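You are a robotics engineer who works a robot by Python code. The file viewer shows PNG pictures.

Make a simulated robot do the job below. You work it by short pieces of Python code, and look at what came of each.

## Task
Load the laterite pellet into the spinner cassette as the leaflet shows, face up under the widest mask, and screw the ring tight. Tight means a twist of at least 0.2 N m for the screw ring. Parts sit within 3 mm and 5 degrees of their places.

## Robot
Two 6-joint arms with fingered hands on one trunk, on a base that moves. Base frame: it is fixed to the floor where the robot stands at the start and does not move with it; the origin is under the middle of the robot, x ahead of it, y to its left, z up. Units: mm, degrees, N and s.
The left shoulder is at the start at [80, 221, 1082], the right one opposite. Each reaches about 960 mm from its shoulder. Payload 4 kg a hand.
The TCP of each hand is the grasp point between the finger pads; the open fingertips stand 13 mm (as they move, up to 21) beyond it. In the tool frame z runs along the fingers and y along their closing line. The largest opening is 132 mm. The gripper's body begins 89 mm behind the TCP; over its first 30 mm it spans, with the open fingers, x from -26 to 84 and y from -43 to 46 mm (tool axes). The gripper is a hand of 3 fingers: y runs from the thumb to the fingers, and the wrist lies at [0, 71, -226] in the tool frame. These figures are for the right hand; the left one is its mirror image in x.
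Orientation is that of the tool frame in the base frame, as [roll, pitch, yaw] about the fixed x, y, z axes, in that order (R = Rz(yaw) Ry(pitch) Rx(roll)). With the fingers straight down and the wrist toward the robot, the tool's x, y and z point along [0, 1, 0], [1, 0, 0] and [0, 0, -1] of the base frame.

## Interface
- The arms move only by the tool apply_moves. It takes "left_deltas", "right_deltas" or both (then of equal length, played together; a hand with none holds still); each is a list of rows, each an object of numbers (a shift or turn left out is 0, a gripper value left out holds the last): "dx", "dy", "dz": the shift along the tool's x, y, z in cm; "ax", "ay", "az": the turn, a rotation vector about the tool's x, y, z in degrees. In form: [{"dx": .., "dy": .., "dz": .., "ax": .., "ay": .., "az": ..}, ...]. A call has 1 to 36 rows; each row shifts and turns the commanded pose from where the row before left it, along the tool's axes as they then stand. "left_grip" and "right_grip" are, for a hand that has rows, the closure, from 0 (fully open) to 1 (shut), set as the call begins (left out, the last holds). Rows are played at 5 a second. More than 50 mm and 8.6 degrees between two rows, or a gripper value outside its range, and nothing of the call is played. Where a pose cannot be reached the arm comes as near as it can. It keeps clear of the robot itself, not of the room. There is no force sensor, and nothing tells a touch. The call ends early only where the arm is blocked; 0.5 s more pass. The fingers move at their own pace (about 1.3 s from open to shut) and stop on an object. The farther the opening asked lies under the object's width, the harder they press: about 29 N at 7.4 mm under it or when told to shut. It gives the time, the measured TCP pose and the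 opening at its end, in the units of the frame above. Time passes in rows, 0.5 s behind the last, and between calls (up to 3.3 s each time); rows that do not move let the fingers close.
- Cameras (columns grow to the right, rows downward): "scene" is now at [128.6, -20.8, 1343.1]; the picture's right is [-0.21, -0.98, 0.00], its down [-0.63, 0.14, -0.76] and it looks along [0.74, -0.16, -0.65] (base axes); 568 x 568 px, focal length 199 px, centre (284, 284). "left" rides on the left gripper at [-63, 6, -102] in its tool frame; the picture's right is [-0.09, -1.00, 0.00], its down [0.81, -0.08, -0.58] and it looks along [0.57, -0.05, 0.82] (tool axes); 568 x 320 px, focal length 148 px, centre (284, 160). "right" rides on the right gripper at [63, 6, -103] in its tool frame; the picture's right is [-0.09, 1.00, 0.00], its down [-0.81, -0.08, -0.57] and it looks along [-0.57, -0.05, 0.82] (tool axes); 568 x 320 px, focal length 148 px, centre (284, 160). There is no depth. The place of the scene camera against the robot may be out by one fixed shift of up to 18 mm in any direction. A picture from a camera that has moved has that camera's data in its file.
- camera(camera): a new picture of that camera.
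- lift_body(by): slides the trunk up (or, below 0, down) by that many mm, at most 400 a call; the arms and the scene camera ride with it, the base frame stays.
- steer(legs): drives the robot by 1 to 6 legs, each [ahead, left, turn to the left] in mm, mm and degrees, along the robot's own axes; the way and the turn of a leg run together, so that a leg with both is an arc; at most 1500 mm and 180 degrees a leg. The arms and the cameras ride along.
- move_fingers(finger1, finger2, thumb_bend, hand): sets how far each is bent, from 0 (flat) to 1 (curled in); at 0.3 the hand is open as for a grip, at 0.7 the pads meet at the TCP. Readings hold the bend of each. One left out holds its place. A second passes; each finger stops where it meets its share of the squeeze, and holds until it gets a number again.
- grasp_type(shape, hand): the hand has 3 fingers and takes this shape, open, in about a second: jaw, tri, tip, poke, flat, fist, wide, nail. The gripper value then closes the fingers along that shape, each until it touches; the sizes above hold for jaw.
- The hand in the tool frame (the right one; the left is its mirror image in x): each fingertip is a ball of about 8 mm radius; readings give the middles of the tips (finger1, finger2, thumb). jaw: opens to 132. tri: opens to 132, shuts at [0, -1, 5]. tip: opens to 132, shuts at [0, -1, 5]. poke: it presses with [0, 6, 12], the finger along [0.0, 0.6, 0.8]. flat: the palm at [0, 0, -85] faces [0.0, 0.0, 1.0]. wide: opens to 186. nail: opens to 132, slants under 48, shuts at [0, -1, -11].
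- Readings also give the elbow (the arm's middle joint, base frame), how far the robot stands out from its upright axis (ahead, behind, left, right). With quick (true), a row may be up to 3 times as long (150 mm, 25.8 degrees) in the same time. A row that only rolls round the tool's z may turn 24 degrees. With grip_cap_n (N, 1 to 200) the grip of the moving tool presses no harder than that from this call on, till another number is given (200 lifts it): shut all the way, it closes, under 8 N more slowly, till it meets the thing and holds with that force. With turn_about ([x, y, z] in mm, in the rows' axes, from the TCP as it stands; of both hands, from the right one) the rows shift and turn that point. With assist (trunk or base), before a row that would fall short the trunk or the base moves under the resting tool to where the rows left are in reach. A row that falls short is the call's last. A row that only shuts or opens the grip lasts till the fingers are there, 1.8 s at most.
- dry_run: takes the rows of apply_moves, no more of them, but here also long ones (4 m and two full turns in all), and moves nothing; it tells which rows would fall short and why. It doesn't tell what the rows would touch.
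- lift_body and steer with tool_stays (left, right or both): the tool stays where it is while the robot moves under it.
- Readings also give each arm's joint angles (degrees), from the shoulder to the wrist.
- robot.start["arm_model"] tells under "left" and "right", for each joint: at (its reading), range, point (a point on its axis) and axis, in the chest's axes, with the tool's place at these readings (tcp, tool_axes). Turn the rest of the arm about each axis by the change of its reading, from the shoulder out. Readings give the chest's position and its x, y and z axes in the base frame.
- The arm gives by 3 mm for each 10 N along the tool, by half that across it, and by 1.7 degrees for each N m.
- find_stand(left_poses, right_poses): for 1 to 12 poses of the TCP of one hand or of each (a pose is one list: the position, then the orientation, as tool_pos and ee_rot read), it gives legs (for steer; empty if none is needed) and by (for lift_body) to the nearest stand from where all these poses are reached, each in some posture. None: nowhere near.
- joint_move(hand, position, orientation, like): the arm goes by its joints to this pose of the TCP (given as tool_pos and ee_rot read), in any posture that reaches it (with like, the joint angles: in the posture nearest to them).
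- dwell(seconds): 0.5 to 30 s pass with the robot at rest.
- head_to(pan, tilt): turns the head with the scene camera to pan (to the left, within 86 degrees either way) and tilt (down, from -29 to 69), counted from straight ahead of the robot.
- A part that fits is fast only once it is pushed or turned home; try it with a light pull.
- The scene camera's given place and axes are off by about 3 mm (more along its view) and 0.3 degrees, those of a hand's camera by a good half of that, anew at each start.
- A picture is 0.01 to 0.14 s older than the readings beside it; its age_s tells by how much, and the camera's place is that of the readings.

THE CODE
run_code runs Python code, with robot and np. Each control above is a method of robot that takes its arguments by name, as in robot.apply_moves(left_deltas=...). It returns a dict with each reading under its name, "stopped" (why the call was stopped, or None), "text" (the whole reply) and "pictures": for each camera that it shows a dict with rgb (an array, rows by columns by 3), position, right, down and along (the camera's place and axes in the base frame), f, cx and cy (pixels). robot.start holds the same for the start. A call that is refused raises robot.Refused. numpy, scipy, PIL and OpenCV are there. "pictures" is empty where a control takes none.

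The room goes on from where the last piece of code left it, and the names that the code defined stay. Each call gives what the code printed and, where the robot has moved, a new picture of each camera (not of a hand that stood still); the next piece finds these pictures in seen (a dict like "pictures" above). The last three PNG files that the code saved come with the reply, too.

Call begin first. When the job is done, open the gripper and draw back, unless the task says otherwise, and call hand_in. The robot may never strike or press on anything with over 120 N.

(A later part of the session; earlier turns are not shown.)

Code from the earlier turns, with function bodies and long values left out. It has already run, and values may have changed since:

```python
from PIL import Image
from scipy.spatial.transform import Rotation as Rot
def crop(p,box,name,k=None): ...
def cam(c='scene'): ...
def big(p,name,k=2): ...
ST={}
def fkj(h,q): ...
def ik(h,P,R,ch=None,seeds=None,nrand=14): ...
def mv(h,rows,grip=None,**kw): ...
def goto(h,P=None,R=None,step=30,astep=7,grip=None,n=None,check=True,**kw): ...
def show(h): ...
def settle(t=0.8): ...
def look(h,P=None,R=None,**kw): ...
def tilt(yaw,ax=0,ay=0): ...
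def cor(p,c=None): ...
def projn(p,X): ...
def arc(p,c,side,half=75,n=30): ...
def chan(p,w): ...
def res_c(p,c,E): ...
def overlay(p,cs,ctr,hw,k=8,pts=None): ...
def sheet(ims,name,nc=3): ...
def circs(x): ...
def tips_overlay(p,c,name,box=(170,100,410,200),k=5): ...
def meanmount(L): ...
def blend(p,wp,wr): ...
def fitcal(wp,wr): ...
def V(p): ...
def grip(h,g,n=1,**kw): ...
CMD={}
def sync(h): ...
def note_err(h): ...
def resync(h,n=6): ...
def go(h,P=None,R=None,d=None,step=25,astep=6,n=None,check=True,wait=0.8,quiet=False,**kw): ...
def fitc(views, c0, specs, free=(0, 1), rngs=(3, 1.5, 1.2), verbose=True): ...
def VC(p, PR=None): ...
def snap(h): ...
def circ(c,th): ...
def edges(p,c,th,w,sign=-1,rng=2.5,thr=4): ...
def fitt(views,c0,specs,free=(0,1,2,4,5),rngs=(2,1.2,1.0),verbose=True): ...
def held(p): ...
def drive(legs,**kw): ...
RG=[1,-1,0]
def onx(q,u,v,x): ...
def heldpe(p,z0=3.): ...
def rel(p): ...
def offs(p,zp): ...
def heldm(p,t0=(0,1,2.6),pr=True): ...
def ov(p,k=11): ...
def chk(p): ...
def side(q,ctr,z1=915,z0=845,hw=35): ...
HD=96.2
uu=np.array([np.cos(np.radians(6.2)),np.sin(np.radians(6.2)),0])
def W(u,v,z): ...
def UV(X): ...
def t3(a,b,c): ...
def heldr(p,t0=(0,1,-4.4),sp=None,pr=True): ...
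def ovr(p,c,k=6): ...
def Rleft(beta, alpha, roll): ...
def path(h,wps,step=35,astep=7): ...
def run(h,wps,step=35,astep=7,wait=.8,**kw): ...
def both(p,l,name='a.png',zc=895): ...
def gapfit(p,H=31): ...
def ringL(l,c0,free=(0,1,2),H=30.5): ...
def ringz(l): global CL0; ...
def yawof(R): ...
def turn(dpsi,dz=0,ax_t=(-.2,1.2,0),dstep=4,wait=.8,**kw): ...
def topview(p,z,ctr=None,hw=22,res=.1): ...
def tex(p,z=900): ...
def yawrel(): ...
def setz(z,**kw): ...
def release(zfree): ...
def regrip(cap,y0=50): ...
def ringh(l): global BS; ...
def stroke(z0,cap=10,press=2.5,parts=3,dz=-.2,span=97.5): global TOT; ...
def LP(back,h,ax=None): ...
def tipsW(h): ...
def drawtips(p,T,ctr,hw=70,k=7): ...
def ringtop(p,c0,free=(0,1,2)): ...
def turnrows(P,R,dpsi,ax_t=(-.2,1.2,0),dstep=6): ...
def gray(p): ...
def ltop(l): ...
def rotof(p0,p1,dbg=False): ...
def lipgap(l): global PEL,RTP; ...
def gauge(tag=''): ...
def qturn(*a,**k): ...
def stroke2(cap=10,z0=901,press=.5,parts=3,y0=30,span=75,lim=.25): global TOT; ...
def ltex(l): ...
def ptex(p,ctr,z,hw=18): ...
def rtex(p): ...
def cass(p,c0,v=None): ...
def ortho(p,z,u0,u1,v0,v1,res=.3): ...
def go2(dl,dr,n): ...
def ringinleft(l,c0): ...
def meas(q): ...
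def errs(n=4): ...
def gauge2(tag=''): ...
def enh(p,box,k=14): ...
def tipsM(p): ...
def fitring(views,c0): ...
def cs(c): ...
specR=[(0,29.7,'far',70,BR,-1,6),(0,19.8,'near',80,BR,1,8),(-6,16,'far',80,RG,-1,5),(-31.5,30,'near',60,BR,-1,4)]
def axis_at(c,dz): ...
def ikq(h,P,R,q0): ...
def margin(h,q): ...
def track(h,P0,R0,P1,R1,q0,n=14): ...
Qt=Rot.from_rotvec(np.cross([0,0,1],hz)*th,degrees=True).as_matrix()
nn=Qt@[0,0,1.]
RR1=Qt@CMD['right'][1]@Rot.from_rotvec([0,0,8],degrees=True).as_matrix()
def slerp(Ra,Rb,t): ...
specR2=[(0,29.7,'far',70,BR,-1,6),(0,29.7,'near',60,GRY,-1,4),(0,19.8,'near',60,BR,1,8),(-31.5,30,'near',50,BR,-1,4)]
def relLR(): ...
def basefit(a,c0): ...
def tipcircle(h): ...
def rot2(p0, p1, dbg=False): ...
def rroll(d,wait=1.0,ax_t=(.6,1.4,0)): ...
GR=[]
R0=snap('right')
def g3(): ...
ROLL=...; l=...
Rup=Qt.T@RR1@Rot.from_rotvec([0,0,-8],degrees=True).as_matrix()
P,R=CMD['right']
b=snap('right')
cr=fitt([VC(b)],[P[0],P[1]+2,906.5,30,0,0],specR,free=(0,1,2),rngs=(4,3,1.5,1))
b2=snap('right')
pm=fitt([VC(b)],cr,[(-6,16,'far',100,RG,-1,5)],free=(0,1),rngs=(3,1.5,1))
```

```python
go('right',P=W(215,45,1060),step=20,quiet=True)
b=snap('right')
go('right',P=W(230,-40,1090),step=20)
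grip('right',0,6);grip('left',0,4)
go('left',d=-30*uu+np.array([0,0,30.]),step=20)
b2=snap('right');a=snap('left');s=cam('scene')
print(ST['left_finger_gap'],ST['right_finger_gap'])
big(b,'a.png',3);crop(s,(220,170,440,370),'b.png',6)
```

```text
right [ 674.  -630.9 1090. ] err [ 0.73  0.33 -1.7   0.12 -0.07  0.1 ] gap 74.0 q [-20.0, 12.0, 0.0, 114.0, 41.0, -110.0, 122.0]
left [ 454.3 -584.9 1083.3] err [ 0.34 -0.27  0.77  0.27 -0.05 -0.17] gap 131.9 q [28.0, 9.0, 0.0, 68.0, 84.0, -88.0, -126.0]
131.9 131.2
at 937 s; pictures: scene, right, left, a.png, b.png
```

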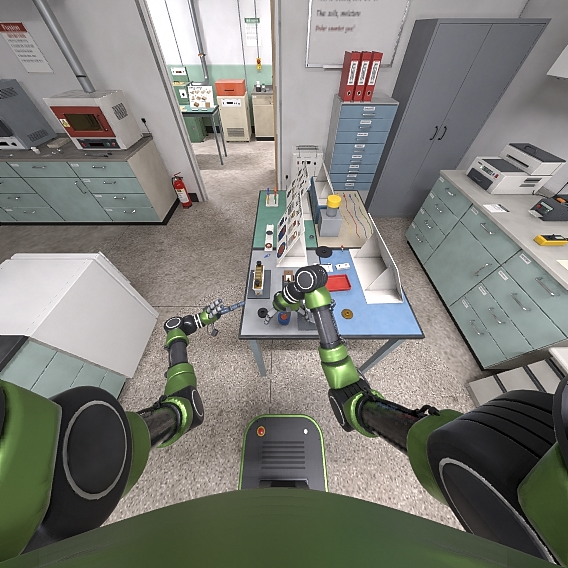

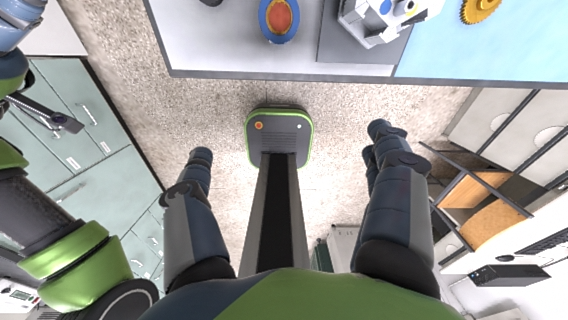

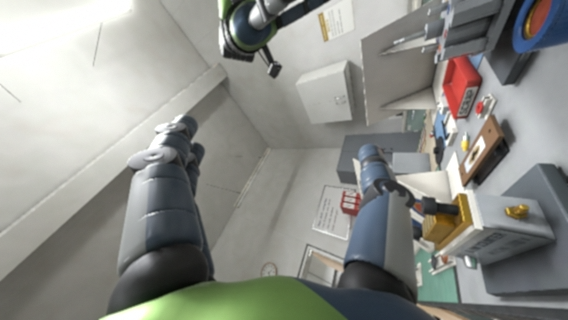

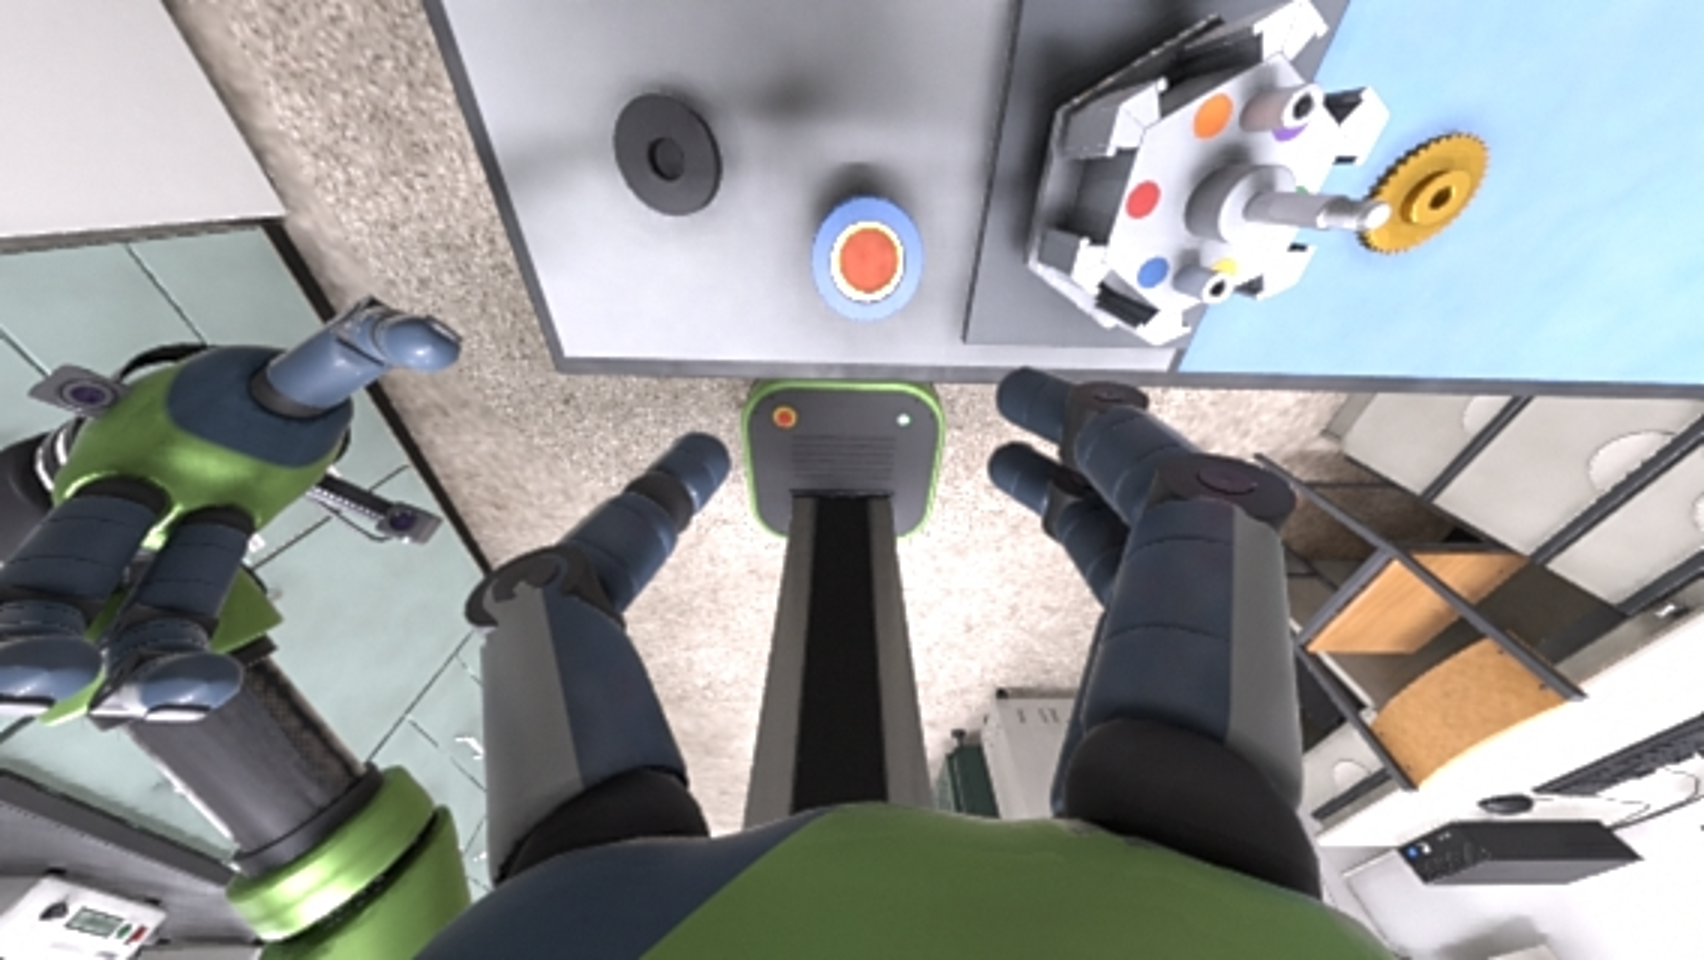

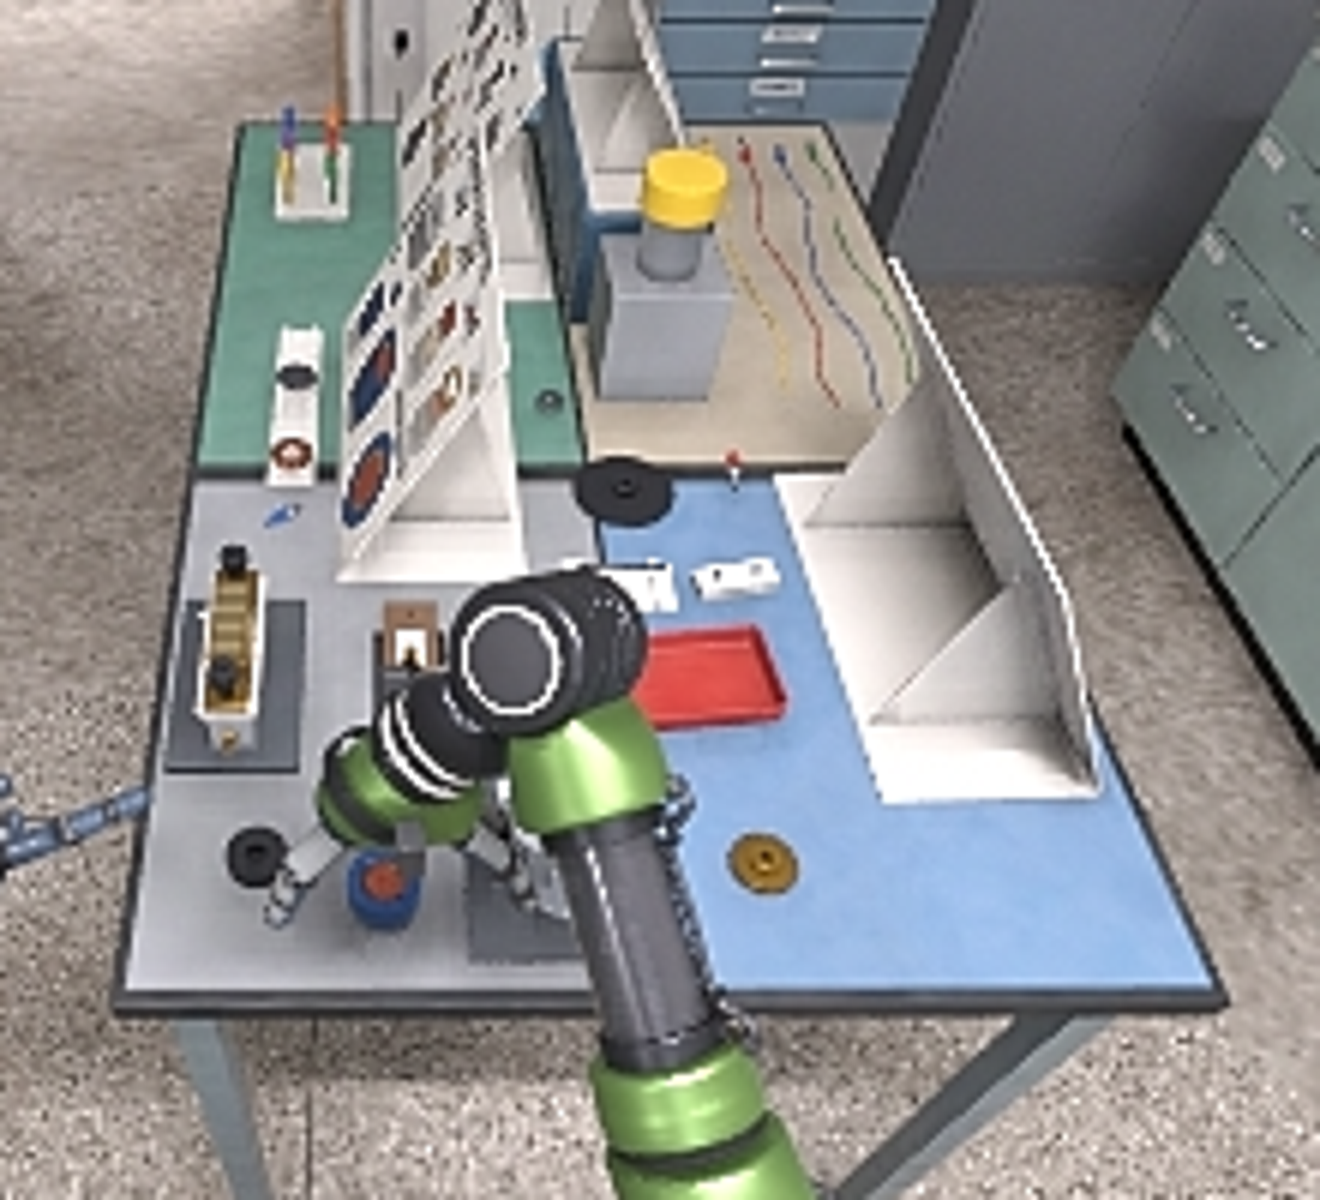

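Request:
hand_in()

```text
Handed in.
```

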